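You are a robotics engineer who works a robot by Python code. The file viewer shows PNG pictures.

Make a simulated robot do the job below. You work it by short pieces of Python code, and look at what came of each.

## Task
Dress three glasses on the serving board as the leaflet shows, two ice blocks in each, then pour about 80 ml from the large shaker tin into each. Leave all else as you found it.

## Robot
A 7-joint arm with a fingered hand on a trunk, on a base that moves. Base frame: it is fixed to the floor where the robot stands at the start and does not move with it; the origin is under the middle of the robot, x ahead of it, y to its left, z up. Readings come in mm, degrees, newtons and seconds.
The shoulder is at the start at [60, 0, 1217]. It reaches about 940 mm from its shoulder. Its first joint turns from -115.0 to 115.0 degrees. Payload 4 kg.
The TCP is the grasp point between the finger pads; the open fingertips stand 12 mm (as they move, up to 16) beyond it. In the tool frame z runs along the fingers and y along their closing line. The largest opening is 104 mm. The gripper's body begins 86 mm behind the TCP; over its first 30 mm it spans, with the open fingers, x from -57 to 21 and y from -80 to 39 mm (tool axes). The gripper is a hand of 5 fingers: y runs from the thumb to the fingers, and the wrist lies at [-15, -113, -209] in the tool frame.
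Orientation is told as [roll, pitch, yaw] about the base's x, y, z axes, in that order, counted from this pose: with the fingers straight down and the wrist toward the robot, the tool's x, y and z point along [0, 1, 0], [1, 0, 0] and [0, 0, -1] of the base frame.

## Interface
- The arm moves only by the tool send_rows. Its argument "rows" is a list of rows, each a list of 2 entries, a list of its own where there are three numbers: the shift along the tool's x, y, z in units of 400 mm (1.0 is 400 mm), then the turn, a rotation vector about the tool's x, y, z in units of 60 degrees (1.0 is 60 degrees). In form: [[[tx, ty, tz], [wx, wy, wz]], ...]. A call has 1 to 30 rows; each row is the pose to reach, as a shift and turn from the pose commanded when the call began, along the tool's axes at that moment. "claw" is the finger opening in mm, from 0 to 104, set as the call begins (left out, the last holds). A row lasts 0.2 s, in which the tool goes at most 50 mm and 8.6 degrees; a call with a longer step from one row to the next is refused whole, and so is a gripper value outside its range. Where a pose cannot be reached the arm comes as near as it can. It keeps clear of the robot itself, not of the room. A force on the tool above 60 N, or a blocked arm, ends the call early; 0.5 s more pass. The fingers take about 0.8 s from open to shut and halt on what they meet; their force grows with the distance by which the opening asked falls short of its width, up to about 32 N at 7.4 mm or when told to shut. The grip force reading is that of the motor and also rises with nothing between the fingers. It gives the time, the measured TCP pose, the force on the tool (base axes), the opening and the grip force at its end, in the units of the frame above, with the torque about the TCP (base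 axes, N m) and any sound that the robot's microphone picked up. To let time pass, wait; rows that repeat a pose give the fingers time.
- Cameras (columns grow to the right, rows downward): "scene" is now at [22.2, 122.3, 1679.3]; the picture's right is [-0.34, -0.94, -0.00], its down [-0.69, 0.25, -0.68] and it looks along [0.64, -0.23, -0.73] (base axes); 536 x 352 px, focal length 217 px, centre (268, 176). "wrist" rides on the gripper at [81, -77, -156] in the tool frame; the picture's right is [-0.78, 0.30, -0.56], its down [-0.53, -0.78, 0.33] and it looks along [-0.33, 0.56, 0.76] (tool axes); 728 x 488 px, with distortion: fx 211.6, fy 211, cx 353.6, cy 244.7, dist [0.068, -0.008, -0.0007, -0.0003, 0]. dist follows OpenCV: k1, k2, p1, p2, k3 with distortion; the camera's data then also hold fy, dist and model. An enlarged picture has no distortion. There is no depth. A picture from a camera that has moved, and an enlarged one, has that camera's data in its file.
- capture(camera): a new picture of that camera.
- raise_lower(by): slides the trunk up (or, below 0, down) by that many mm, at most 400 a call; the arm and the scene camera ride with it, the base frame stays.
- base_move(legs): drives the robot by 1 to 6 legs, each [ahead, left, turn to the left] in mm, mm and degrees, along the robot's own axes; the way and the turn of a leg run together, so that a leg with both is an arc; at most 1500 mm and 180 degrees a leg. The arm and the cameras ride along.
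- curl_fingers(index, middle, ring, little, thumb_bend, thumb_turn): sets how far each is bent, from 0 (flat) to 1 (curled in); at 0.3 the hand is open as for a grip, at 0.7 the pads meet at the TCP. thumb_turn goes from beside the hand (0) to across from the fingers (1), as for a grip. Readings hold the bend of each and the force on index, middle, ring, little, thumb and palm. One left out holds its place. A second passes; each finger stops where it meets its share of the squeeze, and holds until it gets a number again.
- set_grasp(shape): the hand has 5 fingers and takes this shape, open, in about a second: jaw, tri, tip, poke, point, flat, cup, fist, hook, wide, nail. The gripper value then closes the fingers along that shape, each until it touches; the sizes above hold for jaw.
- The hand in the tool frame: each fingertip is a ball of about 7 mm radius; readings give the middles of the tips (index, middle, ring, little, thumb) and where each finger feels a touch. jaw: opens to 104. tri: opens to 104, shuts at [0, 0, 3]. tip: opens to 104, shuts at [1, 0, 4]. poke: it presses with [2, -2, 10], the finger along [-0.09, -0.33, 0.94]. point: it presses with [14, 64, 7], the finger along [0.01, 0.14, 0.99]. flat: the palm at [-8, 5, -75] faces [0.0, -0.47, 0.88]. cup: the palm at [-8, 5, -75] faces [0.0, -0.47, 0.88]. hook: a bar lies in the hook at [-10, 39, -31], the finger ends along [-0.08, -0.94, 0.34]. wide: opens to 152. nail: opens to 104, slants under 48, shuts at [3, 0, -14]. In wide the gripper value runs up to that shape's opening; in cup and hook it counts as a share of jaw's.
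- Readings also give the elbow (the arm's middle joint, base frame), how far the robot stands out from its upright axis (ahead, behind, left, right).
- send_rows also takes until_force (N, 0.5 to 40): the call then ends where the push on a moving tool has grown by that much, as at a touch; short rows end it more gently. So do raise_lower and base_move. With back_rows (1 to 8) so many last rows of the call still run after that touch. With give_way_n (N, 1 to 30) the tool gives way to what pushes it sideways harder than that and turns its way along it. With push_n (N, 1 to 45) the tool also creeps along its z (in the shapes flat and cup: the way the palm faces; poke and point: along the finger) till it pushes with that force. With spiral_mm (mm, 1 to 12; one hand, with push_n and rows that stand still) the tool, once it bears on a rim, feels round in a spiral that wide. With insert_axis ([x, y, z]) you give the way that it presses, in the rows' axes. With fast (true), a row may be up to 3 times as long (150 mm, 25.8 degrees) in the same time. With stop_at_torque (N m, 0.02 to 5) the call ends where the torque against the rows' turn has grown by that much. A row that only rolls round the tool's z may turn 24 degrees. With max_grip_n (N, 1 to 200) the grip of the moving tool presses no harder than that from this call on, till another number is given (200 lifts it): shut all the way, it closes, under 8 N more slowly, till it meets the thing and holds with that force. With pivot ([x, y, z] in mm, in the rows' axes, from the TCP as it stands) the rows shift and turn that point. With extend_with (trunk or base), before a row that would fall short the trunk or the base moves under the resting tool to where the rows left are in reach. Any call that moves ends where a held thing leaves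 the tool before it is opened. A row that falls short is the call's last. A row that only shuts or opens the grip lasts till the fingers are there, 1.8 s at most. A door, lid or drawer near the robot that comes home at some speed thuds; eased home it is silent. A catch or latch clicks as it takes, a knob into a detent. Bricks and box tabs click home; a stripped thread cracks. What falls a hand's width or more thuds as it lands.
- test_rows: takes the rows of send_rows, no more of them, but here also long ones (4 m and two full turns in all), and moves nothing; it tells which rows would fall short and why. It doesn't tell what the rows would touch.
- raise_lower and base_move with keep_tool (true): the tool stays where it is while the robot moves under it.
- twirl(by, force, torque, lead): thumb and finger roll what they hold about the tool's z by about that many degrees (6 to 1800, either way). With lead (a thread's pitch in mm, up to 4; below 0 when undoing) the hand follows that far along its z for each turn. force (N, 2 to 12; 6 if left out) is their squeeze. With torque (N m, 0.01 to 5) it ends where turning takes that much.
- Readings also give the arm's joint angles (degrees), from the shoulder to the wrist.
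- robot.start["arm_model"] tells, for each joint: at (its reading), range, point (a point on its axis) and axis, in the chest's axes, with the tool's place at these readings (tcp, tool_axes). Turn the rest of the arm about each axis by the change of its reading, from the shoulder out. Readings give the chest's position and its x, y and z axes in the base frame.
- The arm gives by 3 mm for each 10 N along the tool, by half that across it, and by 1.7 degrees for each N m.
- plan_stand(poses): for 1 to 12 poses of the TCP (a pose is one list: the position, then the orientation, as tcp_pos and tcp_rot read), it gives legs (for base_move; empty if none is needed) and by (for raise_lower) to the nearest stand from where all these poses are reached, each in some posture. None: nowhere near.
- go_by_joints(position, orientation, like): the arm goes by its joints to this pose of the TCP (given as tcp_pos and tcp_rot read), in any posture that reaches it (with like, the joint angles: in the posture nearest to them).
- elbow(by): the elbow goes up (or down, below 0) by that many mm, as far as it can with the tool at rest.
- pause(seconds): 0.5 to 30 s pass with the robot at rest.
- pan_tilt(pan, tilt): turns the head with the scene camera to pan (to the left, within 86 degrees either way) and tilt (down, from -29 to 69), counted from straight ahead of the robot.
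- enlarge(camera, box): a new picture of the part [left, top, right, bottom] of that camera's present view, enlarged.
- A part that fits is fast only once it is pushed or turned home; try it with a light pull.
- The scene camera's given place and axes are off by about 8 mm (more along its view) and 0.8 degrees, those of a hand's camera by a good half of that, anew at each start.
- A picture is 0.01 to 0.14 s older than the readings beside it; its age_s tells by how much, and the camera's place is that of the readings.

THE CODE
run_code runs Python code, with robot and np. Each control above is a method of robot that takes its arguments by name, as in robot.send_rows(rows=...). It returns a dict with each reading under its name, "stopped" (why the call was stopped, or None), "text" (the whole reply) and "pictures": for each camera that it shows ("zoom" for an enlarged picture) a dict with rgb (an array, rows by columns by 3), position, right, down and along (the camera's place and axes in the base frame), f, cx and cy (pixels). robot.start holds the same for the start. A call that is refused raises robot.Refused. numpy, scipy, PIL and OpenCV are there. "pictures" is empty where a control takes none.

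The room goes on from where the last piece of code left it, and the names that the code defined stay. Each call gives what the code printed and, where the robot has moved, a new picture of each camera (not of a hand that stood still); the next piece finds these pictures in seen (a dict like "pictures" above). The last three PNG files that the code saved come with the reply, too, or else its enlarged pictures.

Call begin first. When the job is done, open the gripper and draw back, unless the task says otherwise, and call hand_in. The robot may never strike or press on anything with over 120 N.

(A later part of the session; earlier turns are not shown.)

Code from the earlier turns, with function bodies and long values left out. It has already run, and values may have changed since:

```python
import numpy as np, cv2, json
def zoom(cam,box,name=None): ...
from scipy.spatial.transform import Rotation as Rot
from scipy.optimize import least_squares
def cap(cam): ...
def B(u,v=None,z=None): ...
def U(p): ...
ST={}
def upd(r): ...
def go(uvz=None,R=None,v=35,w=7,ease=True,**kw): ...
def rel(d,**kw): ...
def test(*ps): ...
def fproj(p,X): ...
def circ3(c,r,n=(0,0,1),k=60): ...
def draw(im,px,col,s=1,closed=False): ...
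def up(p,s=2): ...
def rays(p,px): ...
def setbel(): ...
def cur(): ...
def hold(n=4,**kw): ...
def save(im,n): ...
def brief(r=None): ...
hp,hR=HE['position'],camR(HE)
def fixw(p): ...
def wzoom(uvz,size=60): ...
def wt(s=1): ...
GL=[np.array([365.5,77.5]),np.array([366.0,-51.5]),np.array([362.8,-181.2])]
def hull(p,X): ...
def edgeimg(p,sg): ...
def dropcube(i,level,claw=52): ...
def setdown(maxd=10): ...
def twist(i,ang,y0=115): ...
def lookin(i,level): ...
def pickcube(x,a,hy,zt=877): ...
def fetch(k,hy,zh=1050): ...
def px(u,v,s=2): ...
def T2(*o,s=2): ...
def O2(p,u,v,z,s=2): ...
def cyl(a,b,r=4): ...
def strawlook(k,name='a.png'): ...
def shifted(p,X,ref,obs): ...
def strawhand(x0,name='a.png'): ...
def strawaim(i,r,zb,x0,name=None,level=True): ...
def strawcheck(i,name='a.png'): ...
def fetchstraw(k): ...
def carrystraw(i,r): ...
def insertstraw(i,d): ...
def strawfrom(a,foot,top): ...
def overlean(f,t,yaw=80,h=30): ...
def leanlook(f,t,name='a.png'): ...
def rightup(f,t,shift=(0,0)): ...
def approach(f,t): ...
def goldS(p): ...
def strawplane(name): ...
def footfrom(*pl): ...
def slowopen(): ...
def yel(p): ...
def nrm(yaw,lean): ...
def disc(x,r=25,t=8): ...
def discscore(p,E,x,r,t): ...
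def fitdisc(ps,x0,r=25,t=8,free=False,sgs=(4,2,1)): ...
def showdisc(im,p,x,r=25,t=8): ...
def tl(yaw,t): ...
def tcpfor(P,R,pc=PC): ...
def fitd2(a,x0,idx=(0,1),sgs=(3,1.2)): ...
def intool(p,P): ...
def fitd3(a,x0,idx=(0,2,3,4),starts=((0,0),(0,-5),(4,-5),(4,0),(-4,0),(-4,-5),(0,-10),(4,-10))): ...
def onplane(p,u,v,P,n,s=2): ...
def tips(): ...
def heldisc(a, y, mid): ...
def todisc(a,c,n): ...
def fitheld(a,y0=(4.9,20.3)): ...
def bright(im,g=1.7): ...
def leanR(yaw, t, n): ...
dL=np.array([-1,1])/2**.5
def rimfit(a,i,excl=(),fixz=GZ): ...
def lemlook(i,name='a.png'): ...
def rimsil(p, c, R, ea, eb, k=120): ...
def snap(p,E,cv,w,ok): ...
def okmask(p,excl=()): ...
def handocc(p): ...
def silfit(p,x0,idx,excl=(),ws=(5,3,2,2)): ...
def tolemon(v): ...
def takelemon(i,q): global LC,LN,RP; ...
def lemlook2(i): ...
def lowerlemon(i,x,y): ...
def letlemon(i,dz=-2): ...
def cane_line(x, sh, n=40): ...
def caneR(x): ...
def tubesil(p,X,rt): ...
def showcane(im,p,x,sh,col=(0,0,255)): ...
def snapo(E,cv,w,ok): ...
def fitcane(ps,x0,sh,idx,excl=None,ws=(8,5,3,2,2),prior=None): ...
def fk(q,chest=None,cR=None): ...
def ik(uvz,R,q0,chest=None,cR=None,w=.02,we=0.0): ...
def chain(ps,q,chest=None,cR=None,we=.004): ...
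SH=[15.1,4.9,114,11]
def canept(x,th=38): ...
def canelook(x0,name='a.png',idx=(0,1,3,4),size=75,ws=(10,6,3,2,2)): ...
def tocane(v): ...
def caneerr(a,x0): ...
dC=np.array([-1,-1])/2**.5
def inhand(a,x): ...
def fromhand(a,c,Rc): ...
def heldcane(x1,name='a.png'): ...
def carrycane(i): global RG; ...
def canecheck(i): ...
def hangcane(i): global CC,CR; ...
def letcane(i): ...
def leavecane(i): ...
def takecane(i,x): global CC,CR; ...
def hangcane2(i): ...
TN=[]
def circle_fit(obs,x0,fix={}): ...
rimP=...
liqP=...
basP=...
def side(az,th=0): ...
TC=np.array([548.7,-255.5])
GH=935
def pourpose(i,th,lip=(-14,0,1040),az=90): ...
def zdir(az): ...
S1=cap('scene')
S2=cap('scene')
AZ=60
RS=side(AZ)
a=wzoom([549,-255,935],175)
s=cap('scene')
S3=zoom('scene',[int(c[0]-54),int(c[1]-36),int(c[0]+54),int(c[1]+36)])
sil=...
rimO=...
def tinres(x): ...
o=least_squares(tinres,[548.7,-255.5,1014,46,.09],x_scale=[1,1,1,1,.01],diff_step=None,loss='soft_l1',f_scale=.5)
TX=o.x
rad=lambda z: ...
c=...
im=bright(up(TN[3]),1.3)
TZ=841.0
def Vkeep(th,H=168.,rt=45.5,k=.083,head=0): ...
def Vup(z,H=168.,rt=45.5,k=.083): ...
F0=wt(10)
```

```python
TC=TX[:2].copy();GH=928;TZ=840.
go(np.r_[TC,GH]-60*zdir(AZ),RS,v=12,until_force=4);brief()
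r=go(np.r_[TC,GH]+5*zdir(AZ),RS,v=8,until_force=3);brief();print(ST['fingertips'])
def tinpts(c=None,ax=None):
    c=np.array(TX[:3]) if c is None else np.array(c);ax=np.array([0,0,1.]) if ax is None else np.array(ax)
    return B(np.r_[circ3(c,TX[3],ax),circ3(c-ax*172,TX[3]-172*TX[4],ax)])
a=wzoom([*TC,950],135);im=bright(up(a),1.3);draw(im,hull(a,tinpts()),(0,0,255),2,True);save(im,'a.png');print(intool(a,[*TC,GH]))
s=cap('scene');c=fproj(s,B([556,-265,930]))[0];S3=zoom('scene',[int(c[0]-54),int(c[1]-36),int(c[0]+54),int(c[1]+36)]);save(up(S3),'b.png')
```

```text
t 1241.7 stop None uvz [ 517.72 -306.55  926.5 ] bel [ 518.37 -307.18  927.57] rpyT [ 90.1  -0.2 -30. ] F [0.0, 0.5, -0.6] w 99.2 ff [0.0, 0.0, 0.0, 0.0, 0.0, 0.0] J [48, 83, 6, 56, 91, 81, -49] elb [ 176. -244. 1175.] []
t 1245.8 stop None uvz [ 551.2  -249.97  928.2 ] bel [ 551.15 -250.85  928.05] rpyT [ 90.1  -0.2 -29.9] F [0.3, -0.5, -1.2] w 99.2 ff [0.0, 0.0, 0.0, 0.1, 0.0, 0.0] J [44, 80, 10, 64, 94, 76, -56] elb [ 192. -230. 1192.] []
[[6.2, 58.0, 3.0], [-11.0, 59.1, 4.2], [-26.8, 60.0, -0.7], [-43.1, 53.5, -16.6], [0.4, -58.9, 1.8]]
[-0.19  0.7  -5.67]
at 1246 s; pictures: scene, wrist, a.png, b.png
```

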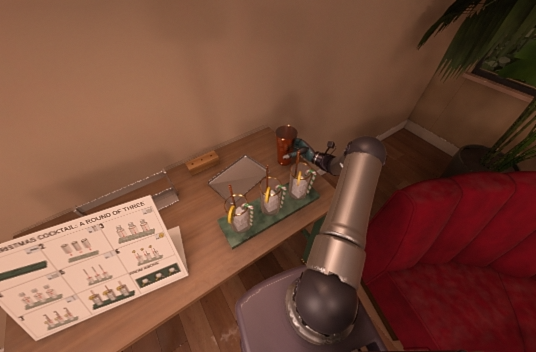

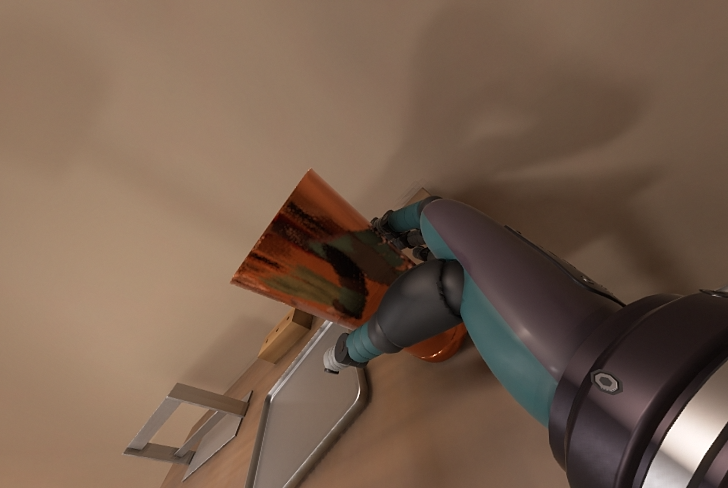

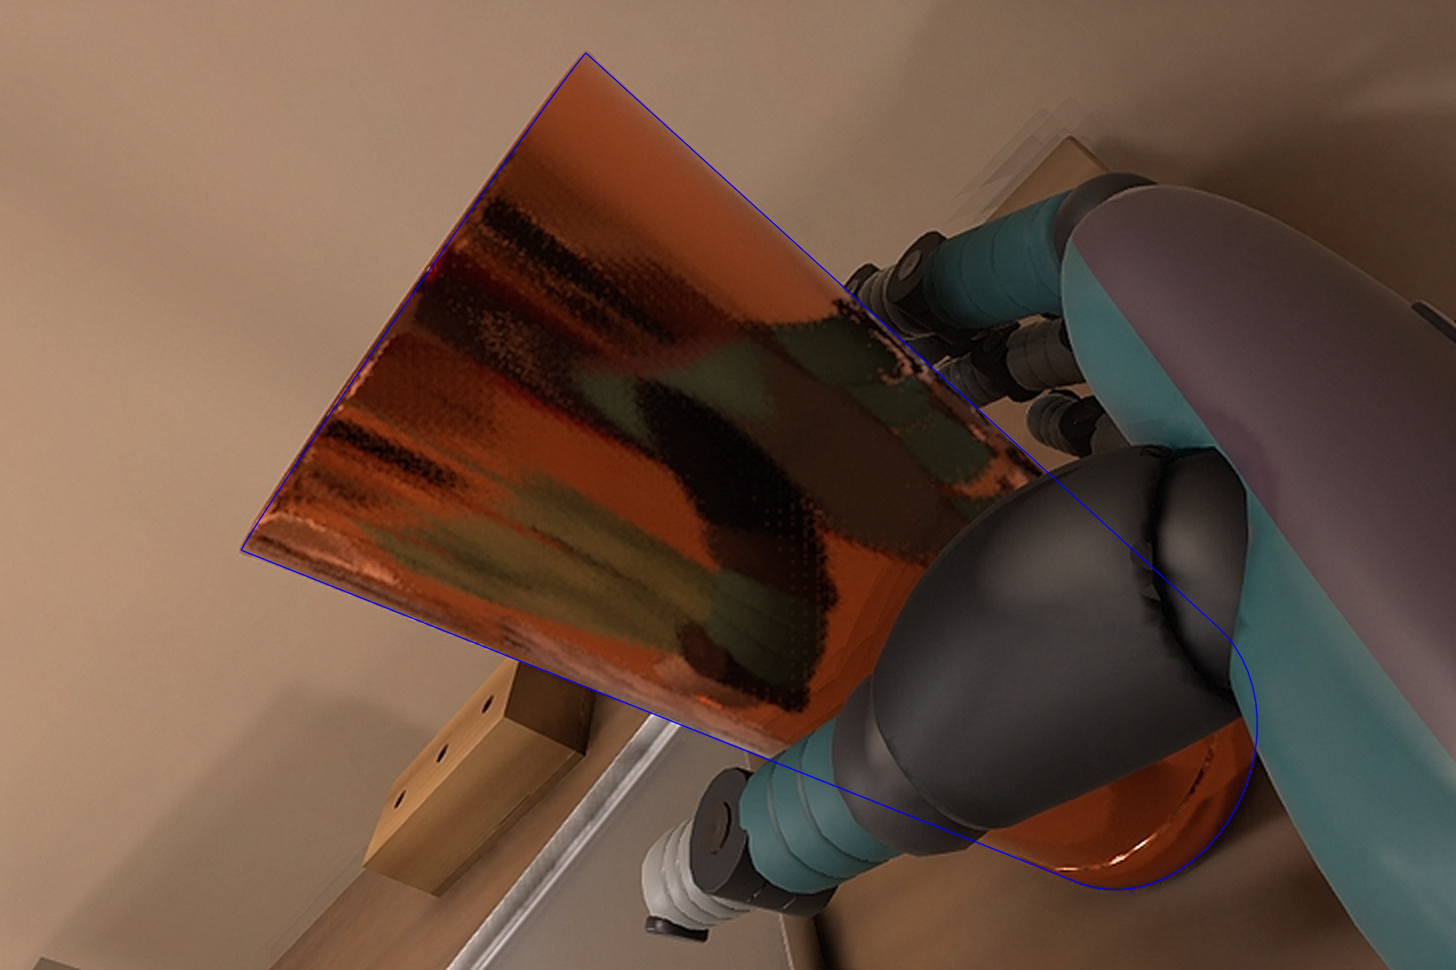

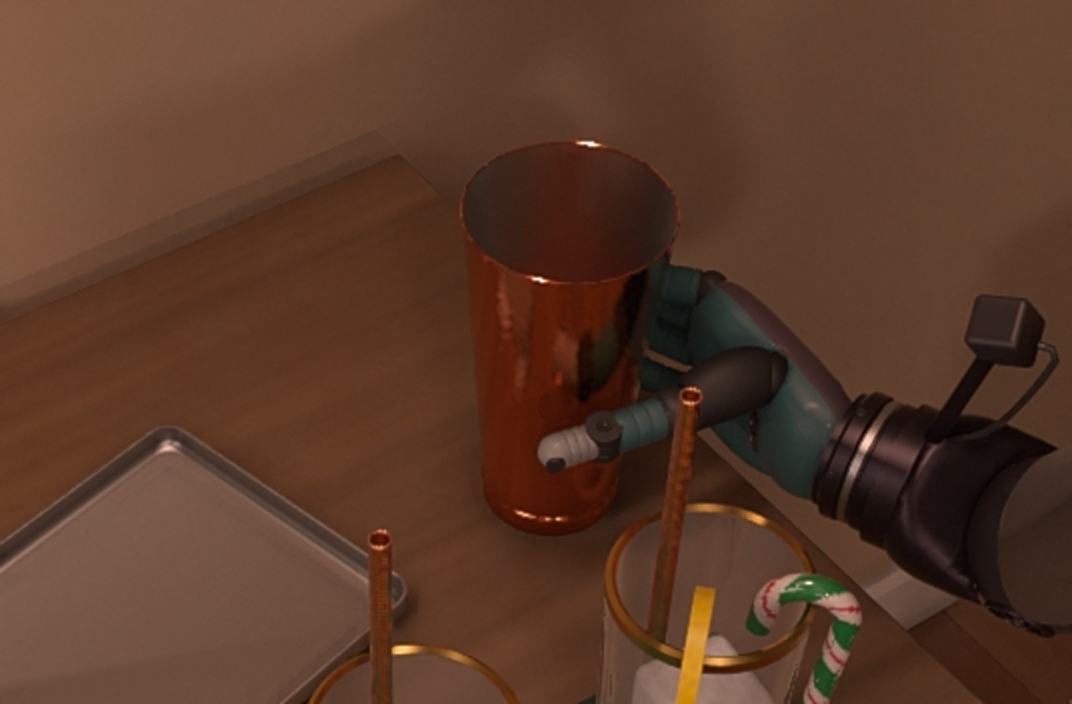

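```python
GRASP=(U(cur()[0]),cur()[1].copy())
def tinfit(a,c0,ax0,ws=(8,5,3,2,2)):
    # c0, ax0 in the tool frame; returns rim centre and axis in the tool frame
    t,R=a['tool'];E=edgeimg(a,1.0)
    occ=[t+np.array(X,float)@R.T for X in ([[12,-40,25],[12,-75,15],[-14,-75,15],[-14,-35,25],[20,-60,-60],[20,-10,-60],[-20,-10,-60],[-20,-70,-60],[12,-32,10]],[[25,-10,-60],[25,60,-60],[-60,60,-60],[-60,-70,-60],[20,-70,-100]])]
    ok=okmask(a,occ)
    def parts(y):
        ax=np.array([1,y[3],y[4]]);ax/=np.linalg.norm(ax);c=t+R@y[:3];A=R@ax;w=a['position']-c
        e1=w-A*(w@A);D=np.linalg.norm(e1);e1/=D;e2=np.cross(A,e1);h=w@A
        ca=(TX[3]+TX[4]*h)/D;sa=np.sqrt(1-ca*ca);s=np.linspace(3,120,40)[:,None];out=[]
        for sg in (1,-1): out.append(fproj(a,c-A*s+(TX[3]-TX[4]*s)*(ca*e1+sg*sa*e2)))
        an=np.arccos(ca);ph=np.linspace(-an*.95,an*.95,40) if h<0 else np.linspace(an*1.05,2*np.pi-an*1.05,40)
        out.append(fproj(a,c+TX[3]*(np.cos(ph)[:,None]*e1+np.sin(ph)[:,None]*e2)));return out
    y=np.r_[c0,ax0[1]/ax0[0],ax0[2]/ax0[0]].astype(float);y0=y.copy()
    for w in ws:
        S=[snapo(E,cv,w,ok) for cv in parts(y)]
        res=lambda y:np.concatenate([((cv-Q)*N).sum(1)[g] for cv,(Q,N,g) in zip(parts(y),S)]+[(y-y0)*[.1,.1,.1,10,10]])
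        o=least_squares(res,y,loss='cauchy',f_scale=max(.8,w/4),x_scale=[1,1,1,.01,.01]);y=o.x
    ax=np.array([1,y[3],y[4]]);ax/=np.linalg.norm(ax);return y[:3],ax,np.median(abs(o.fun)),parts(y)
def tinzoom(): return fixw(zoom('wrist',[190,150,490,350]))
def tinlook(name='a.png'):
    global TCt,TAt
    a=tinzoom();TCt,TAt,e,cs=tinfit(a,TCt,TAt);im=bright(up(a),1.3)
    for cv in cs: draw(im,cv,(0,0,255),2)
    if name:save(im,name)
    print('tin rim in tool',TCt,'tilt toward y, z',np.degrees(TAt[1:]),'e',round(e,2));return a
TCt=intool(a,TX[:3]);TAt=np.array([1.,0,0]);a=tinlook(None);T0=(TCt.copy(),TAt.copy())
hold(5,claw=88);hold(12,claw=0,max_grip_n=5);brief();a=tinlook(None)
hold(6,max_grip_n=14);brief();a=tinlook(None)
hold(6,max_grip_n=28);brief();print(ST['fingertips']);a=tinlook()
```

```text
tin rim in tool [84.2   0.99 -5.48] tilt toward y, z [0.22 0.07] e 0.02
t 1250.4 stop None uvz [ 551.25 -249.78  928.1 ] bel [ 551.15 -250.85  928.05] rpyT [ 90.1  -0.3 -29.9] F [-1.2, 0.2, 0.5] w 71.8 ff [1.7, 1.2, 0.9, 1.1, 5.3, 0.0] J [44, 80, 10, 64, 94, 76, -56] elb [ 192. -230. 1192.] ['touch: [[7.5, 38.5, 1.6], [-11.2, 35.4, 2.6], [-27.2, 35.3, -0.7], [-41.7, 30.9, -19.9], [1.1, -40.0, -1.3]]']
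tin rim in tool [84.35 -0.48 -5.44] tilt toward y, z [0.47 0.06] e 0.02
t 1251.7 stop None uvz [ 551.2  -249.97  928.  ] bel [ 551.15 -250.85  928.05] rpyT [ 90.1  -0.3 -30. ] F [-0.1, 0.0, -0.4] w 70.3 ff [6.7, 3.8, 2.2, 1.8, 14.9, 0.1] J [44, 80, 10, 64, 94, 76, -56] elb [ 192. -230. 1192.] ['touch: [[7.3, 38.1, 1.3], [-10.9, 35.9, 2.0], [-26.8, 34.3, -0.4], [-41.1, 31.2, -18.6], [1.1, -38.5, -0.8]]']
tin rim in tool [84.66  0.83 -6.04] tilt toward y, z [ 0.95 -0.2 ] e 0.01
t 1253.0 stop None uvz [ 551.13 -249.85  928.  ] bel [ 551.15 -250.85  928.05] rpyT [ 90.   -0.2 -30. ] F [-0.9, 0.4, 0.0] w 65.6 ff [15.2, 8.0, 4.7, 0.0, 28.8, 0.0] J [44, 80, 10, 64, 94, 76, -56] elb [ 192. -230. 1192.] ['touch: [[4.9, 38.6, 1.1], [-10.8, 37.3, 3.2], [-26.1, 35.8, -0.3], -, [1.2, -39.4, -1.9]]']
[[6.6, 41.8, 4.2], [-10.4, 40.9, 4.8], [-27.6, 40.1, 0.2], [-42.4, 41.0, -12.5], [1.3, -41.4, 2.8]]
tin rim in tool [84.94  2.29 -7.25] tilt toward y, z [ 1.31 -0.55] e 0.01
at 1253 s; pictures: scene, wrist, a.png
```

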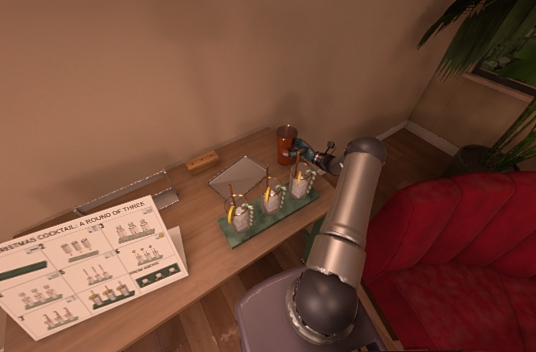

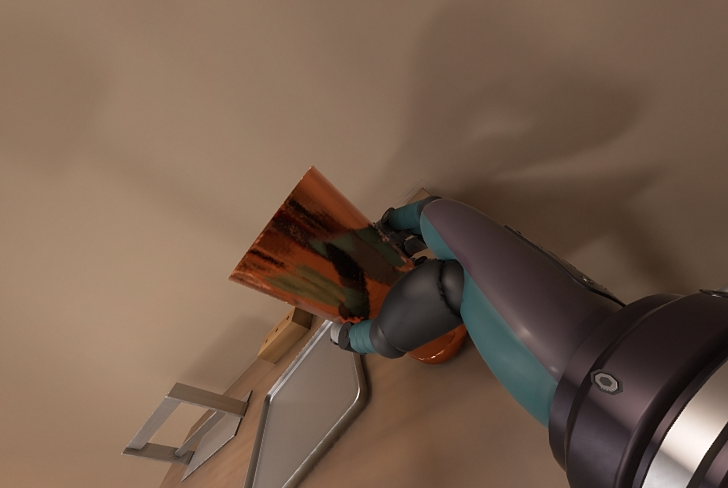

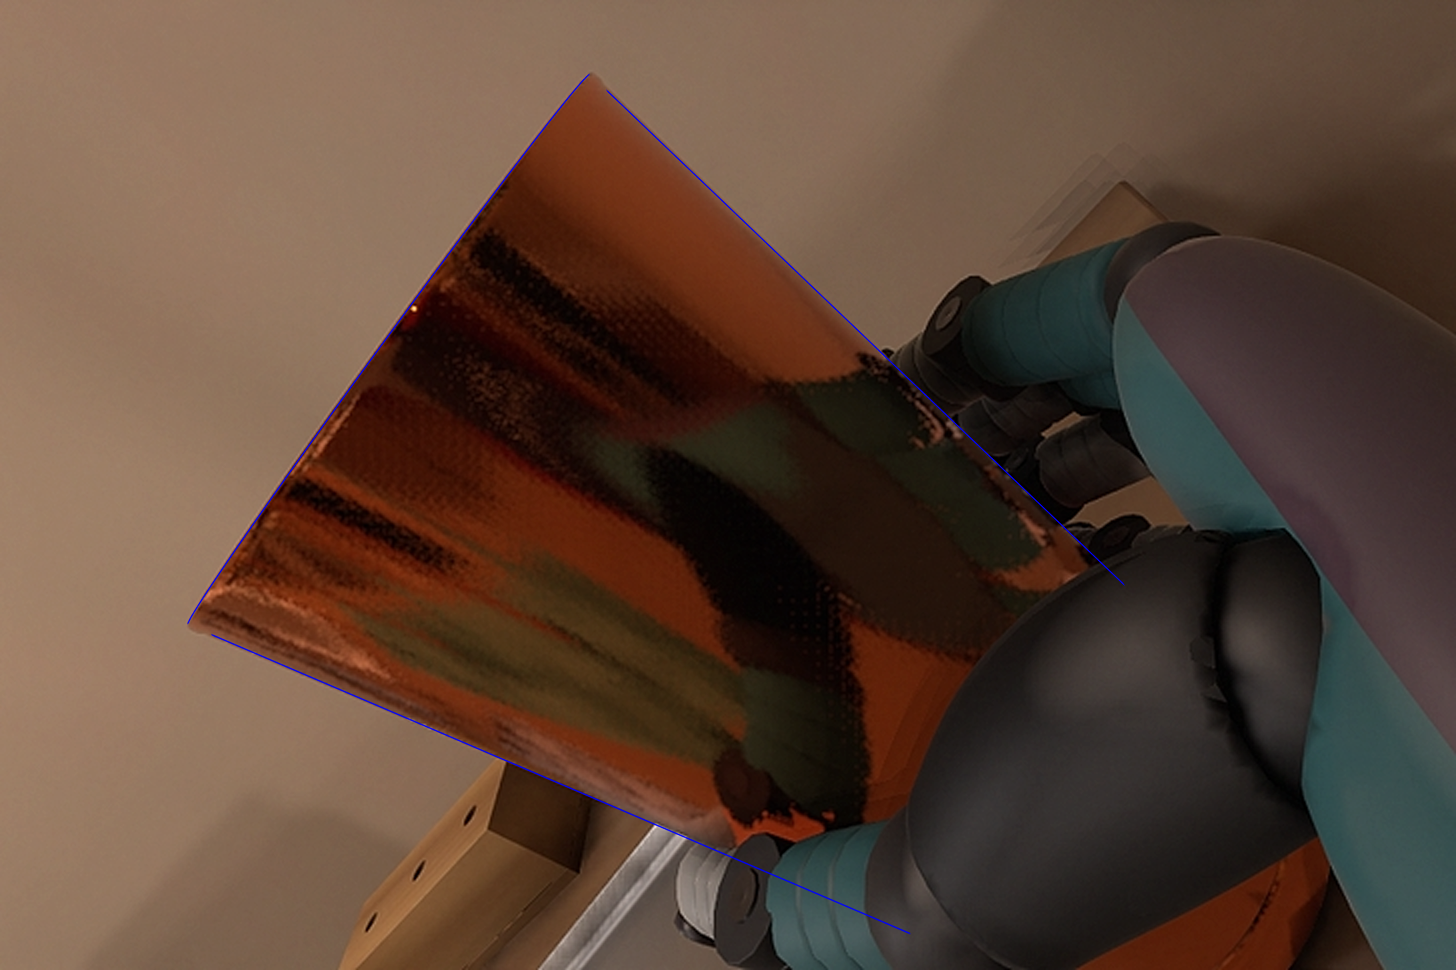

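```python
rel([0,0,15],v=3);brief();a=tinlook(None)
W0=wt(20);print('weight',W0,ST['wrist_torque']);a=tinlook(None)
rel([0,0,25],v=6)
go(None,side(AZ,40),w=1.5);brief();a=tinlook(None)
W1_=wt(20);print('weight',W1_,ST['wrist_torque']);a=tinlook();brief()
```

```text
t 1255.0 stop None uvz [ 551.56 -251.4   942.9 ] bel [ 551.24 -250.97  943.02] rpyT [ 90.1   0.  -30. ] F [-0.5, 0.0, -5.2] w 65.6 ff [14.9, 9.0, 4.7, 0.1, 28.8, 0.0] J [44, 77, 10, 66, 94, 76, -55] elb [ 190. -228. 1206.] ['touch: [[6.4, 38.4, -0.3], [-10.8, 37.5, 2.4], [-27.3, 36.4, -0.2], -, [1.6, -37.8, -2.2]]']
tin rim in tool [83.83  2.42 -9.89] tilt toward y, z [ 1.79 -1.54] e 0.21
weight [ 0.   -0.01 -5.1 ] [0.0, 0.0, 0.02]
tin rim in tool [83.47  2.08 -9.69] tilt toward y, z [ 1.55 -1.4 ] e 0.23
t 1285.6 stop None uvz [ 550.72 -251.91  967.7 ] bel [ 551.22 -251.17  967.89] rpyT [ 90.   40.2 -30.3] F [-0.4, -0.3, -5.0] w 63.8 ff [15.8, 8.3, 4.7, 1.5, 26.4, 0.0] J [37, 65, -1, 70, 80, 69, -7] elb [ 209. -183. 1277.] ['touch: [[5.6, 39.0, 0.1], [-11.4, 36.8, 2.5], [-27.3, 36.2, 0.3], [-42.5, 33.5, -11.1], [1.0, -39.2, -3.7]]']
tin rim in tool [83.7   2.57 -9.75] tilt toward y, z [ 1.52 -1.88] e 0.04
weight [ 0.    0.03 -5.11] [0.01, -0.07, 0.01]
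tin rim in tool [84.1   2.07 -9.95] tilt toward y, z [ 1.17 -1.96] e 0.03
t 1305.6 stop None uvz [ 550.69 -252.01  967.7 ] bel [ 551.22 -251.17  967.89] rpyT [ 90.1  40.2 -30.3] F [-0.4, 0.1, -5.7] w 63.6 ff [16.3, 8.5, 4.9, 1.4, 27.2, 0.1] J [37, 65, -1, 70, 80, 69, -7] elb [ 209. -183. 1277.] ['touch: [[7.3, 39.7, -0.1], [-11.4, 35.8, 3.5], [-26.7, 36.3, -0.1], [-43.0, 34.7, -10.7], [1.5, -37.9, -3.5]]']
at 1306 s; pictures: scene, wrist, a.png
```

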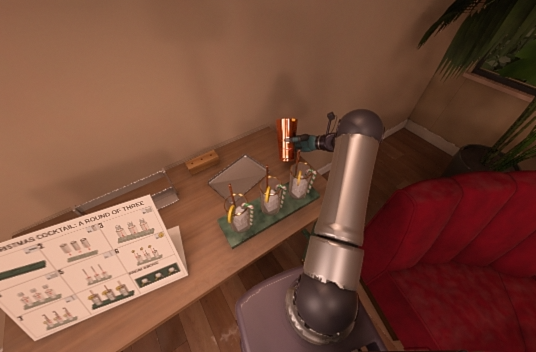

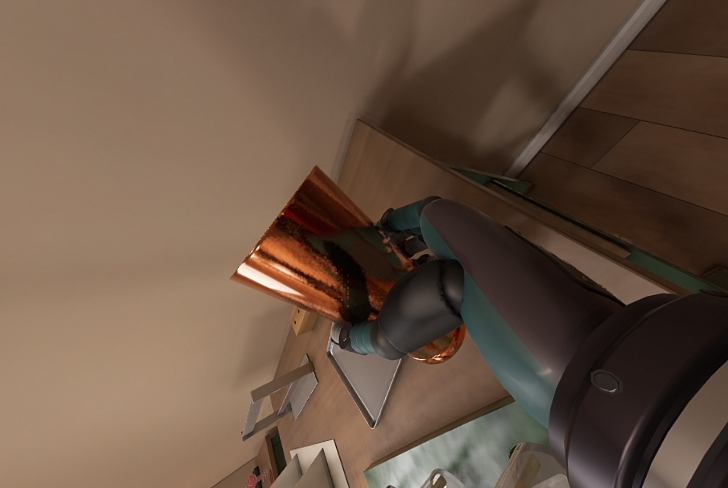

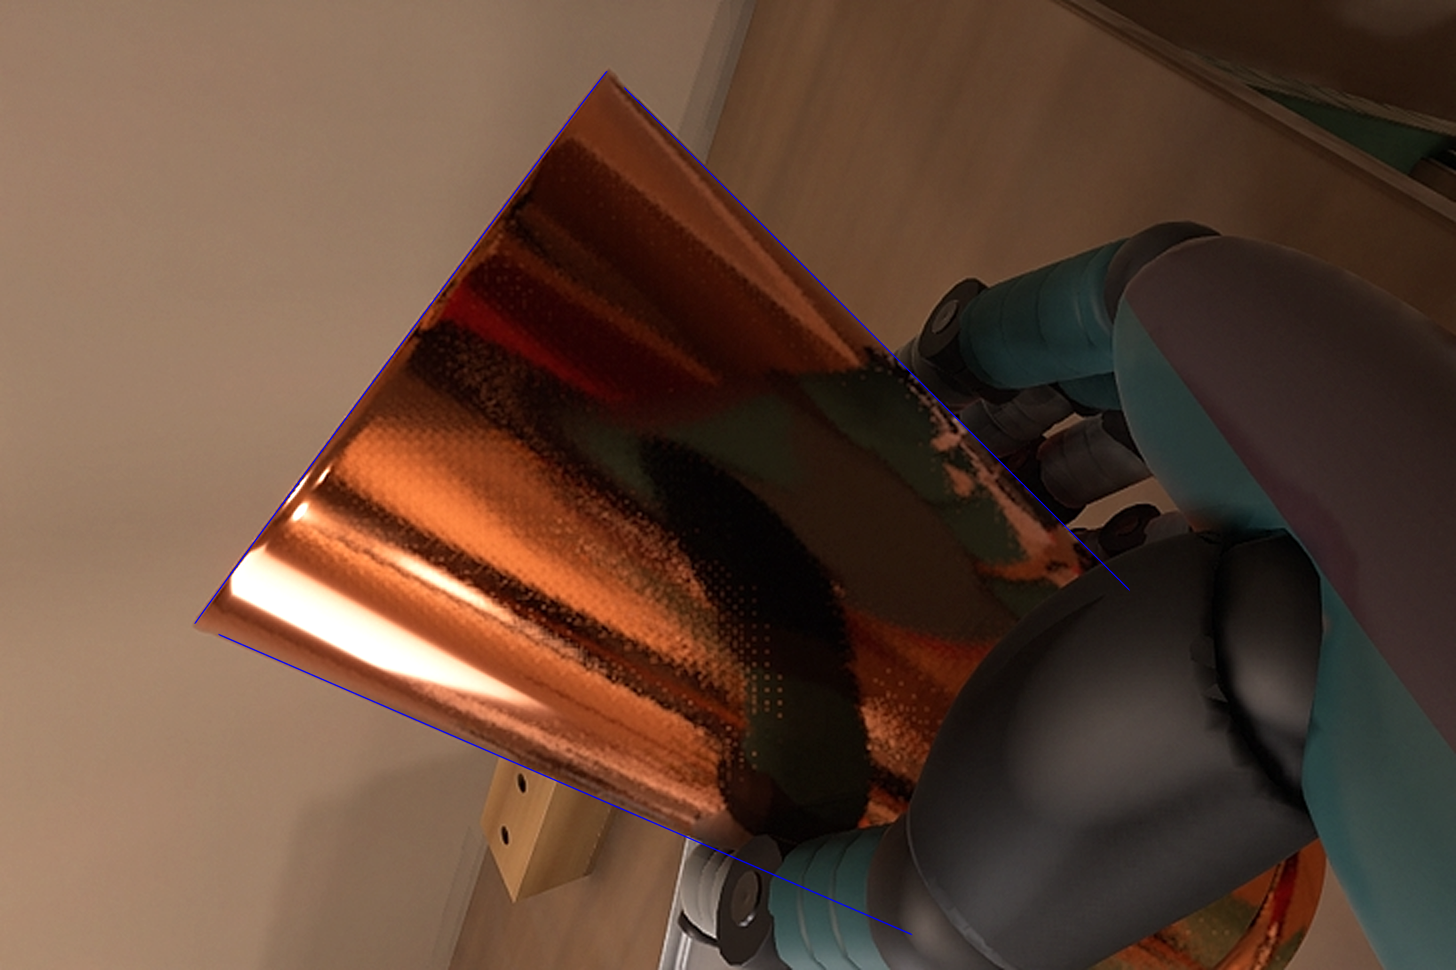

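```python
STR=[(389.5,78),(392,-57),(388,-183)]
def obstacles():
    P=[];L=[]
    for i in range(3):
        g=GL[i]
        for name,X,r in (('rim',circ3([*g,998],38,k=72),2.5),('wall',np.r_[circ3([*g,960],38),circ3([*g,920],37)],1),
            ('lemon',np.vstack([circ3([*(g+38*dL),997.5],rr,nrm(45,0),48) for rr in (24,15)]),4.5),
            ('cane',cane_line([*(g+37*dC),991,225,-4,0],SH),5),('straw',np.c_[np.tile(STR[i],(20,1)),np.linspace(990,1072,20)],4)):
            P.append(np.c_[X,np.full(len(X),r)]);L+=[name+str(i)]*len(X)
    return np.vstack(P),L
OB,OL=obstacles()
def boxd(q,lo,hi): return np.linalg.norm(np.maximum(0,np.maximum(np.array(lo)-q,q-np.array(hi))),axis=1)
def clear(P,R):
    q=(B(OB[:,:3])-B(P))@R;w=q-TCt;s=-(w@TAt);rr=np.linalg.norm(w+s[:,None]*TAt,axis=1)
    dt=np.hypot(np.maximum(0,rr-(TX[3]-TX[4]*s.clip(0,172))),np.maximum(0,np.maximum(-s,s-172)))-OB[:,3]
    dh=np.minimum.reduce([boxd(q,[-58,-60,-90],[24,64,12]),boxd(q,[-60,-85,-130],[24,42,-86]),boxd(q,[-65,-165,-260],[35,-30,-130]),boxd(q,[55,-105,-185],[105,-55,-135])])-OB[:,3]
    return round(dt.min(),1),OL[dt.argmin()],round(dh.min(),1),OL[dh.argmin()]
def tinR(az,th):
    # hand orientation that gives the tin's axis a tilt th toward azimuth az-90
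    v=np.cross(TAt,[1,0,0]);return side(az,th)@Rot.from_rotvec(v/np.linalg.norm(v)*np.arcsin(np.linalg.norm(v))).as_matrix()
def liptool(R):
    d=R.T@np.array([0,0,-1.]);d-=TAt*(d@TAt);return TCt+TX[3]*d/np.linalg.norm(d)
def pourpose(i,th,lip=(-9,-3,1036),az=90): R=tinR(az,th);return tcpfor([GL[i][0]+lip[0],GL[i][1]+lip[1],lip[2]],R,liptool(R)),R
for i in (2,1):
  for th,lip in ((50,(-60,-3,1060)),(55,(-40,-3,1055)),(58,(-9,-3,1045)),(60,(-9,-3,1038)),(64,(-9,-3,1036)),(69,(-9,-3,1033)),(74,(-9,-3,1031)),(79,(-9,-3,1029))):
    P,R=pourpose(i,th,lip);print(i,th,lip,P,clear(P,R))
CARRY=[([551,-251,1040],side(60,15)),([500,-320,1040],side(62,15)),([400,-320,1040],side(66,15)),([290,-315,1040],side(72,20)),([225,-270,1040],side(82,35)),pourpose(2,50,(-60,-3,1060))]
for P,R in CARRY: print(P,clear(P,R))
ch=np.array(ST['chest position']);print(U(ch));q=chain(CARRY+[pourpose(i,t) for i in (2,1,0) for t in (60,80)],ST['joint angles'],ch+[0,0,100])
```

```text
2 50 (-60, -3, 1060) [ 207.24 -178.14 1041.36] (np.float64(50.3), 'lemon2', np.float64(53.5), 'lemon2')
2 55 (-40, -3, 1055) [ 225.97 -178.14 1044.67] (np.float64(36.4), 'lemon2', np.float64(38.0), 'cane2')
2 58 (-9, -3, 1045) [ 256.56 -178.14 1039.7 ] (np.float64(15.6), 'lemon2', np.float64(8.3), 'cane2')
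2 60 (-9, -3, 1038) [ 256.44 -178.14 1036.06] (np.float64(10.7), 'lemon2', np.float64(8.8), 'cane2')
2 64 (-9, -3, 1036) [ 256.54 -178.14 1040.79] (np.float64(10.4), 'lemon2', np.float64(11.8), 'cane2')
2 69 (-9, -3, 1033) [ 257.32 -178.14 1046.16] (np.float64(9.3), 'lemon2', np.float64(15.3), 'cane2')
2 74 (-9, -3, 1031) [ 258.83 -178.14 1052.43] (np.float64(8.9), 'lemon2', np.float64(18.6), 'cane2')
2 79 (-9, -3, 1029) [ 261.06 -178.14 1058.54] (np.float64(8.3), 'lemon2', np.float64(21.7), 'cane2')
1 50 (-60, -3, 1060) [ 211.24  -48.54 1041.36] (np.float64(50.3), 'lemon1', np.float64(40.9), 'lemon2')
1 55 (-40, -3, 1055) [ 229.97  -48.54 1044.67] (np.float64(36.4), 'lemon1', np.float64(25.0), 'lemon2')
1 58 (-9, -3, 1045) [ 260.56  -48.54 1039.7 ] (np.float64(15.6), 'lemon1', np.float64(-3.5), 'lemon2')
1 60 (-9, -3, 1038) [ 260.44  -48.54 1036.06] (np.float64(10.7), 'lemon1', np.float64(-3.0), 'lemon2')
1 64 (-9, -3, 1036) [ 260.54  -48.54 1040.79] (np.float64(10.4), 'lemon1', np.float64(-0.1), 'lemon2')
1 69 (-9, -3, 1033) [ 261.32  -48.54 1046.16] (np.float64(9.3), 'lemon1', np.float64(3.1), 'lemon2')
1 74 (-9, -3, 1031) [ 262.83  -48.54 1052.43] (np.float64(8.9), 'lemon1', np.float64(5.9), 'lemon2')
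1 79 (-9, -3, 1029) [ 265.06  -48.54 1058.54] (np.float64(8.3), 'lemon1', np.float64(8.7), 'lemon2')
[551, -251, 1040] (np.float64(107.1), 'wall2', np.float64(57.1), 'cane2')
[500, -320, 1040] (np.float64(103.9), 'wall2', np.float64(81.8), 'rim2')
[400, -320, 1040] (np.float64(62.0), 'wall2', np.float64(57.2), 'cane2')
[290, -315, 1040] (np.float64(69.1), 'cane2', np.float64(85.1), 'cane2')
[225, -270, 1040] (np.float64(77.9), 'cane2', np.float64(59.6), 'cane2')
[ 207.24 -178.14 1041.36] (np.float64(50.3), 'lemon2', np.float64(53.5), 'lemon2')
[ -49.11   73.77 1126.3 ]
[551, -251, 1040] [41, 73, 4, 69, 92, 72, -39] err 0.0 elb [ 203. -212. 1328.] wr [ 348. -375. 1055.]
[500, -320, 1040] [47, 77, 0, 57, 86, 81, -32] err 0.0 elb [ 178. -236. 1302.] wr [ 302. -451. 1055.]
[400, -320, 1040] [54, 74, -2, 66, 79, 90, -38] err 0.0 elb [ 137. -251. 1322.] wr [ 211. -465. 1055.]
[290, -315, 1040] [61, 72, -6, 70, 68, 99, -41] err 0.0 elb [  95. -260. 1337.] wr [ 119. -479. 1065.]
[225, -270, 1040] [61, 66, -10, 77, 52, 100, -37] err 0.0 elb [  95. -248. 1369.] wr [  95. -463. 1093.]
[207.0, -178.0, 1041.0] [53, 56, -11, 95, 41, 90, -35] err 0.0 elb [ 122. -207. 1421.] wr [ 127. -388. 1122.]
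[256.0, -178.0, 1034.0] [48, 57, -9, 90, 40, 88, -20] err 0.0 elb [ 149. -197. 1418.] wr [ 191. -388. 1127.]
[262.0, -178.0, 1067.0] [41, 52, -12, 88, 33, 92, 1] err 0.0 elb [ 167. -167. 1440.] wr [ 232. -388. 1177.]
[260.0, -49.0, 1034.0] [43, 48, -3, 114, 45, 72, -24] err 0.0 elb [ 150. -159. 1460.] wr [ 195. -258. 1127.]
[266.0, -49.0, 1067.0] [35, 42, -7, 111, 37, 77, 1] err 0.0 elb [ 163. -114. 1488.] wr [ 236. -258. 1177.]
[260.0, 84.0, 1034.0] [35, 44, 4, 133, 61, 57, -33] err 0.0 elb [ 170. -124. 1476.] wr [ 194. -125. 1127.]
[265.0, 84.0, 1067.0] [25, 35, -1, 130, 50, 63, 0] err 0.0 elb [ 165.  -63. 1514.] wr [ 235. -125. 1177.]
at 1306 s; pictures: none, as the robot has not moved
```

```python
IDX=[(np.array([12,34,-76.]),13),(np.array([10,48,-38.]),11),(np.array([8,48,-15.]),10),(np.array([6.6,42,4.]),8)]
t,R=a['tool'];im=bright(up(a),1.5)
for c,r in IDX: draw(im,fproj(a,t+circ3(c,r,hp-c)@R.T),(0,255,0),2)
bx=np.array([[21,39,-86],[21,39,-116],[21,-80,-116],[21,-80,-86],[21,39,-86]],float);draw(im,fproj(a,t+bx@R.T),(0,0,255),2)
save(im,'a.png')
def segd(q,a_,b_): d=b_-a_;s=((q-a_)@d/(d@d)).clip(0,1);return np.linalg.norm(q-a_-s[:,None]*d,axis=1)
def clear(P,R):
    q=(B(OB[:,:3])-B(P))@R;w=q-TCt;s=-(w@TAt);rr=np.linalg.norm(w+s[:,None]*TAt,axis=1)
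    dt=np.hypot(np.maximum(0,rr-(TX[3]-TX[4]*s.clip(0,172))),np.maximum(0,np.maximum(-s,s-172)))-OB[:,3]
    dh=np.minimum.reduce([boxd(q,[-58,-60,-70],[0,62,12]),boxd(q,[-60,-85,-130],[22,40,-70]),boxd(q,[-65,-165,-260],[35,-30,-130]),boxd(q,[55,-105,-185],[105,-55,-135])]+[segd(q,IDX[k][0],IDX[k+1][0])-IDX[k][1] for k in range(3)])-OB[:,3]
    return float(round(dt.min(),1)),OL[dt.argmin()],float(round(dh.min(),1)),OL[dh.argmin()]
for i in (2,1,0):
  for th,lip in ((55,(-40,-3,1055)),(58,(-9,-3,1042)),(64,(-9,-3,1036)),(69,(-9,-3,1033)),(79,(-9,-3,1029))):
    P,R=pourpose(i,th,lip);print(i,th,lip,clear(P,R))
```

```text
2 55 (-40, -3, 1055) (36.4, 'lemon2', 46.4, 'cane2')
2 58 (-9, -3, 1042) (13.2, 'lemon2', 16.0, 'cane2')
2 64 (-9, -3, 1036) (10.4, 'lemon2', 19.8, 'cane2')
2 69 (-9, -3, 1033) (9.3, 'lemon2', 23.0, 'cane2')
2 79 (-9, -3, 1029) (8.3, 'lemon2', 28.8, 'cane2')
1 55 (-40, -3, 1055) (36.4, 'lemon1', 45.0, 'lemon2')
1 58 (-9, -3, 1042) (13.2, 'lemon1', 13.8, 'lemon2')
1 64 (-9, -3, 1036) (10.4, 'lemon1', 15.9, 'lemon2')
1 69 (-9, -3, 1033) (9.3, 'lemon1', 17.9, 'lemon2')
1 79 (-9, -3, 1029) (8.3, 'lemon1', 22.0, 'lemon2')
0 55 (-40, -3, 1055) (36.4, 'lemon0', 46.4, 'cane0')
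0 58 (-9, -3, 1042) (13.2, 'lemon0', 16.0, 'cane0')
0 64 (-9, -3, 1036) (10.4, 'lemon0', 19.8, 'cane0')
0 69 (-9, -3, 1033) (9.3, 'lemon0', 22.3, 'lemon1')
0 79 (-9, -3, 1029) (8.3, 'lemon0', 26.1, 'lemon1')
at 1306 s; pictures: a.png
```

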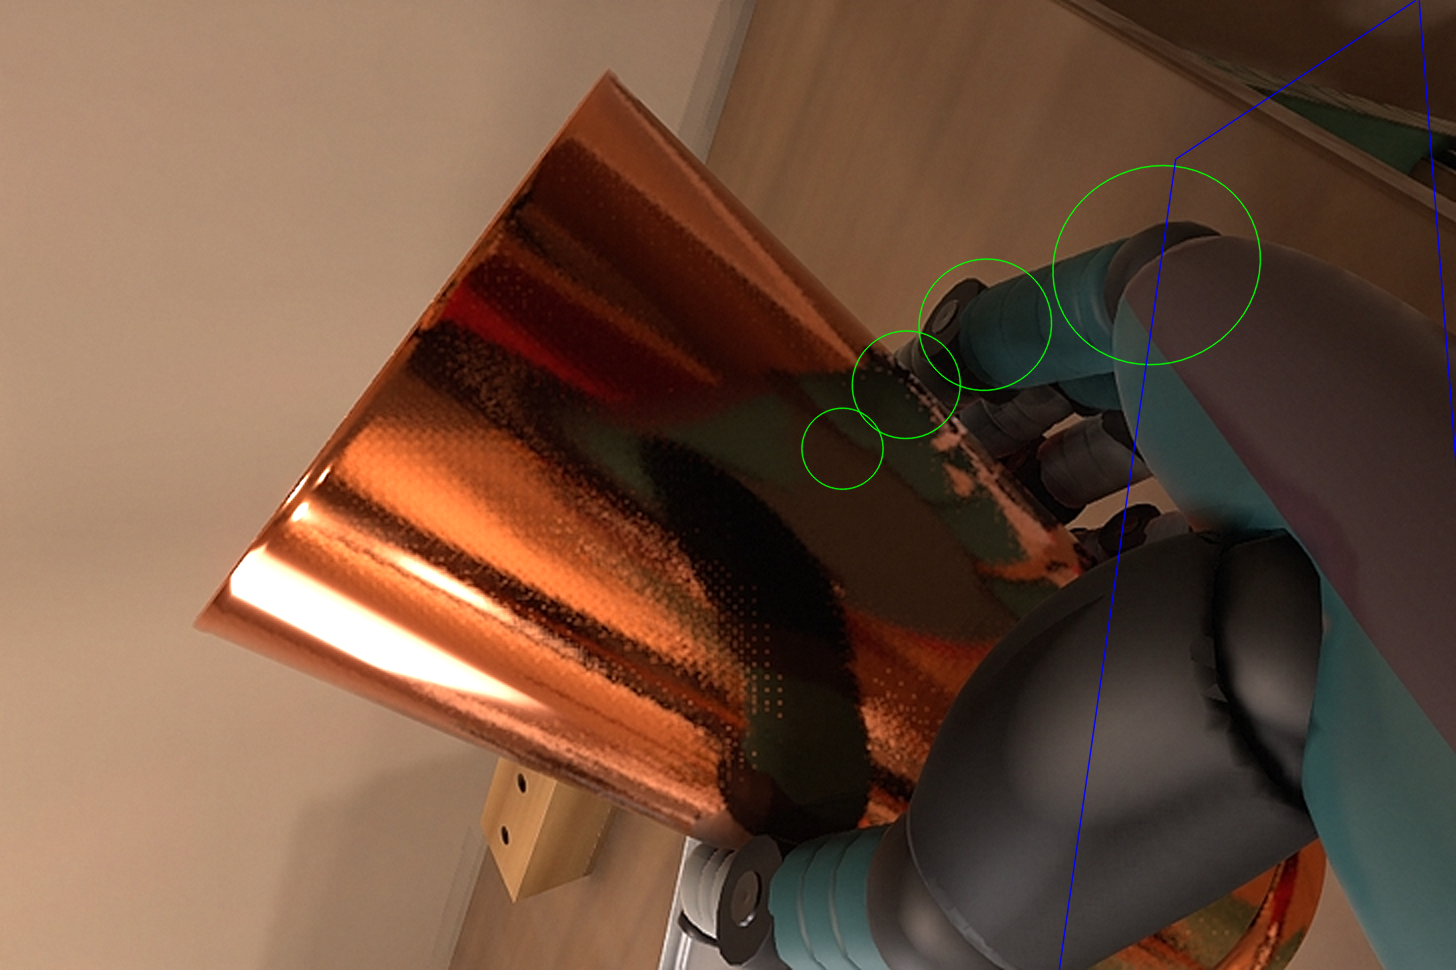

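```python
print('round table edge',[O2(S2,*q,z).round() for q in ((912,590),(940,690)) for z in (500,750)],T2((S1,845,610),(S2,913,575)))
go(None,side(AZ,15),w=1.5)
r=upd(robot.raise_lower(by=100));upd(robot.pause(seconds=.5));setbel();brief()
for P,R in CARRY[1:4]:
    go(P,R,v=12,w=1.5);brief()
a=tinlook(None)
upd(robot.pan_tilt(pan=86,tilt=69));save(up(cap('scene')),'a.png');upd(robot.pan_tilt(pan=-86,tilt=69));S4=cap('scene');save(up(S4),'b.png');upd(robot.pan_tilt(pan=-20,tilt=55))
```

```text
round table edge [array([-620., -408.,  500.]), array([-482., -273.,  750.]), array([-697., -250.,  500.]), array([-541., -152.,  750.])] (array([-362.78, -160.39,  983.39]), array([12.89, 12.89]))
t 1313.5 stop None uvz [ 552.53 -249.58 1067.5 ] bel [ 552.53 -249.58 1067.5 ] rpyT [ 89.7  15.2 -30.1] F [-0.2, -0.2, -5.6] w 64.3 ff [14.7, 8.8, 4.7, 2.1, 28.1, 0.0] J [42, 69, 6, 71, 91, 71, -38] elb [ 192. -207. 1352.] ['touch: [[5.7, 38.5, -0.1], [-11.3, 35.7, 3.1], [-27.7, 36.0, -0.2], [-42.0, 33.4, -10.7], [0.7, -39.4, -2.9]]']
t 1316.8 stop None uvz [ 498.69 -321.7  1040.1 ] bel [ 499.33 -320.87 1040.05] rpyT [ 90.1  14.9 -27.7] F [0.0, -1.1, -5.3] w 64.3 ff [14.6, 8.7, 4.5, 2.1, 27.9, 0.1] J [48, 78, 3, 57, 84, 80, -32] elb [ 171. -243. 1301.] ['touch: [[6.4, 39.5, 0.7], [-10.8, 36.2, 3.4], [-27.3, 35.7, 0.2], [-41.6, 34.1, -11.1], [-0.3, -39.4, -3.7]]']
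t 1320.3 stop None uvz [ 400.65 -319.72 1036.9 ] bel [ 400.23 -319.9  1038.89] rpyT [ 90.2  15.1 -24.1] F [0.1, -0.4, -4.8] w 63.2 ff [15.7, 7.9, 4.7, 1.8, 28.6, 0.1] J [55, 74, -1, 66, 78, 89, -39] elb [ 131. -252. 1324.] ['touch: [[6.7, 39.4, -0.5], [-11.1, 35.7, 1.9], [-26.8, 35.0, -1.1], [-42.2, 34.6, -11.6], [-0.2, -38.9, -3.1]]']
t 1324.2 stop None uvz [ 289.23 -315.23 1040.5 ] bel [ 289.77 -315.07 1040.15] rpyT [ 90.1  19.7 -17.8] F [0.8, 0.5, -5.0] w 62.6 ff [15.1, 8.2, 4.6, 1.8, 27.7, 0.1] J [61, 72, -7, 70, 68, 100, -41] elb [  97. -263. 1336.] ['touch: [[7.1, 39.3, -0.7], [-11.0, 36.3, 2.3], [-27.3, 34.8, 0.3], [-42.3, 34.2, -10.5], [1.3, -39.6, -4.0]]']
tin rim in tool [ 83.43   2.48 -14.71] tilt toward y, z [ 1.61 -4.73] e 0.08
at 1331 s; pictures: scene, wrist, a.png, b.png
```

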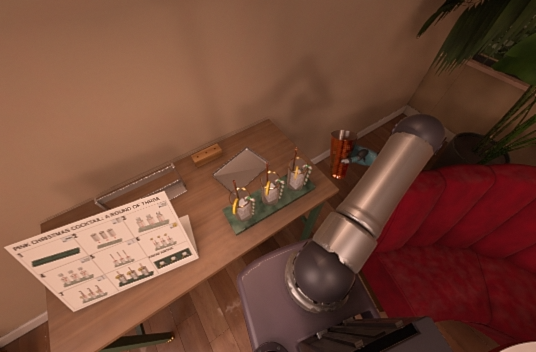

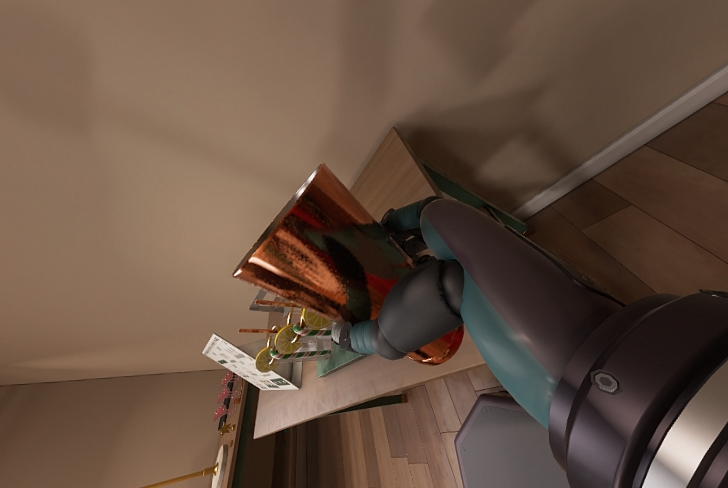

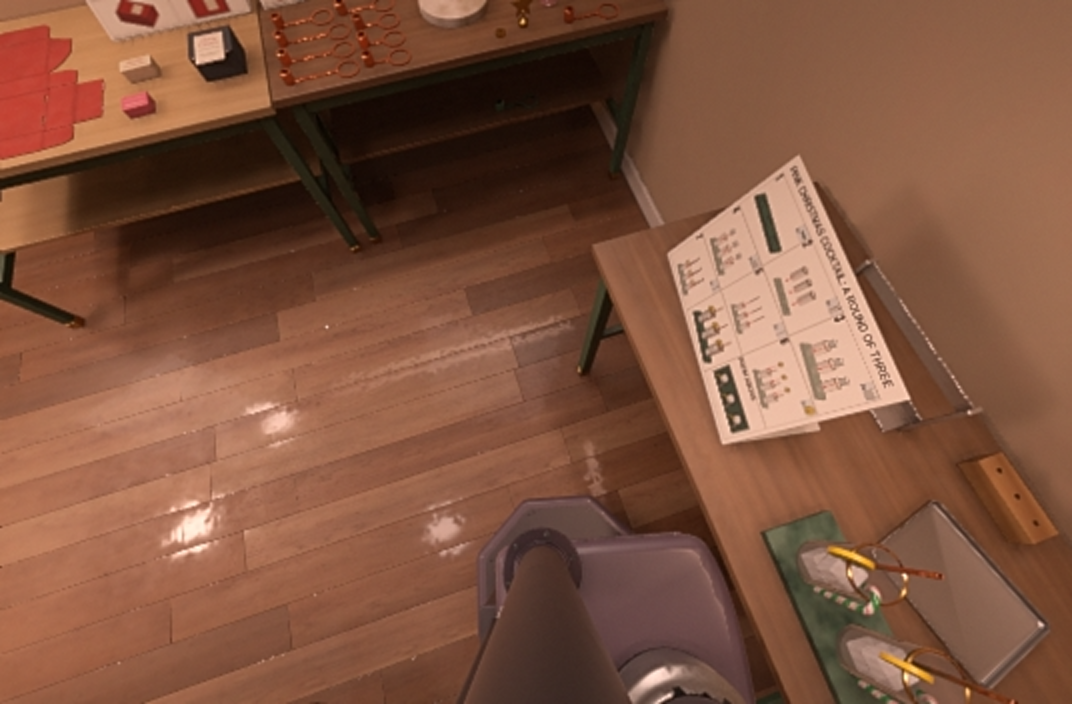

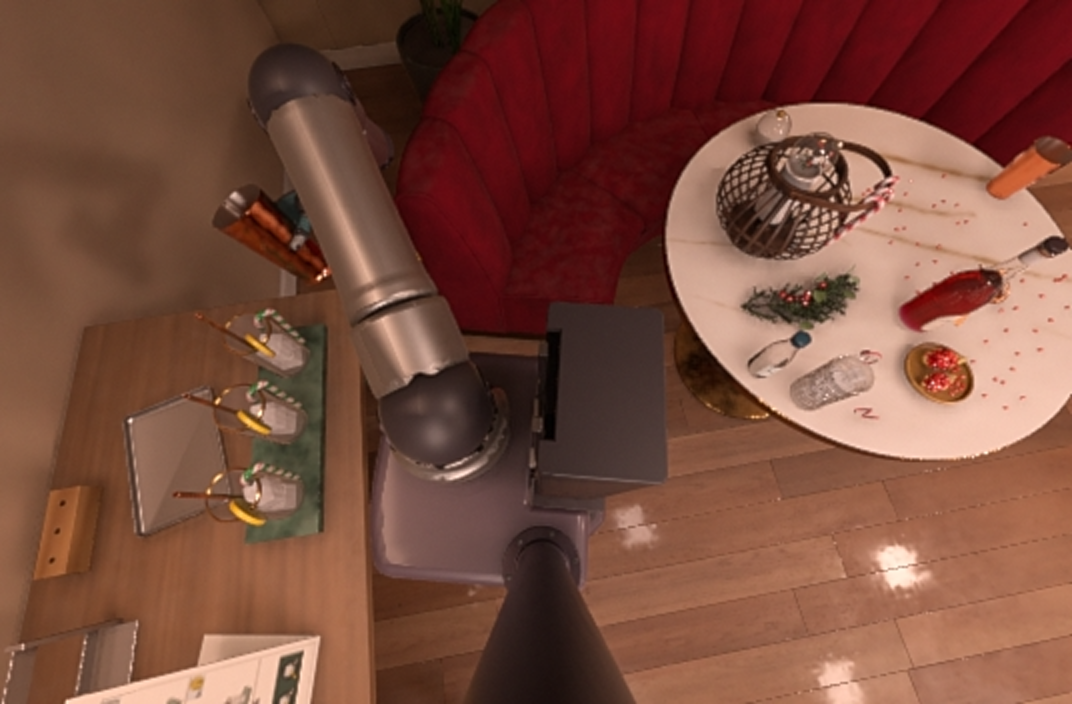

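```python
a=tinlook(None);wt(5);a=tinlook(None);brief();print(ST['bend'],ST['fingertips'])
hold(10);a=tinlook();brief()
b0=O2(S4,1003,188,750);print('other tin',b0,O2(S4,990,180,750),O2(S4,1012,197,750))
for z in (860,880,900,920): print(z,O2(S4,1052,152,z))
```

```text
tin rim in tool [ 83.09   3.05 -14.57] tilt toward y, z [ 1.92 -4.58] e 0.03
tin rim in tool [ 82.85   2.51 -14.53] tilt toward y, z [ 1. -5.] e 0.04
t 1336.2 stop None uvz [ 289.23 -315.23 1040.5 ] bel [ 289.77 -315.07 1040.15] rpyT [ 90.1  19.7 -17.8] F [0.4, -0.4, -4.7] w 63.4 ff [14.0, 8.4, 4.7, 2.4, 27.5, 0.0] J [61, 72, -7, 70, 68, 100, -41] elb [  98. -261. 1337.] ['touch: [[7.2, 38.9, -1.4], [-11.5, 36.2, 2.0], [-27.4, 35.7, -1.2], [-42.4, 33.8, -11.1], [0.1, -39.8, -4.6]]']
[0.44, 0.45, 0.45, 0.48, 0.49, 1.0] [[6.4, 41.2, 3.0], [-12.1, 39.8, 3.8], [-26.8, 40.0, -1.3], [-42.4, 38.2, -11.1], [-1.7, -42.0, 3.3]]
tin rim in tool [ 83.05   3.62 -15.42] tilt toward y, z [ 2.13 -4.93] e 0.03
t 1338.3 stop None uvz [ 289.23 -315.23 1040.5 ] bel [ 289.77 -315.07 1040.15] rpyT [ 90.1  19.7 -17.8] F [0.2, -0.1, -6.1] w 62.7 ff [15.3, 8.0, 4.6, 1.3, 26.8, 0.1] J [61, 72, -7, 70, 68, 100, -41] elb [  98. -261. 1336.] ['touch: [[5.9, 39.1, -1.0], [-12.4, 35.8, 2.3], [-27.8, 34.8, -0.7], [-41.2, 34.4, -10.7], [0.9, -38.0, -4.6]]']
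other tin [-1435.34  -422.31   750.  ] [-1415.85  -452.77   750.  ] [-1442.33  -391.11   750.  ]
860 [-1449.02  -430.78   860.  ]
880 [-1414.92  -415.64   880.  ]
900 [-1380.82  -400.49   900.  ]
920 [-1346.72  -385.35   920.  ]
at 1338 s; pictures: scene, wrist, a.png
```

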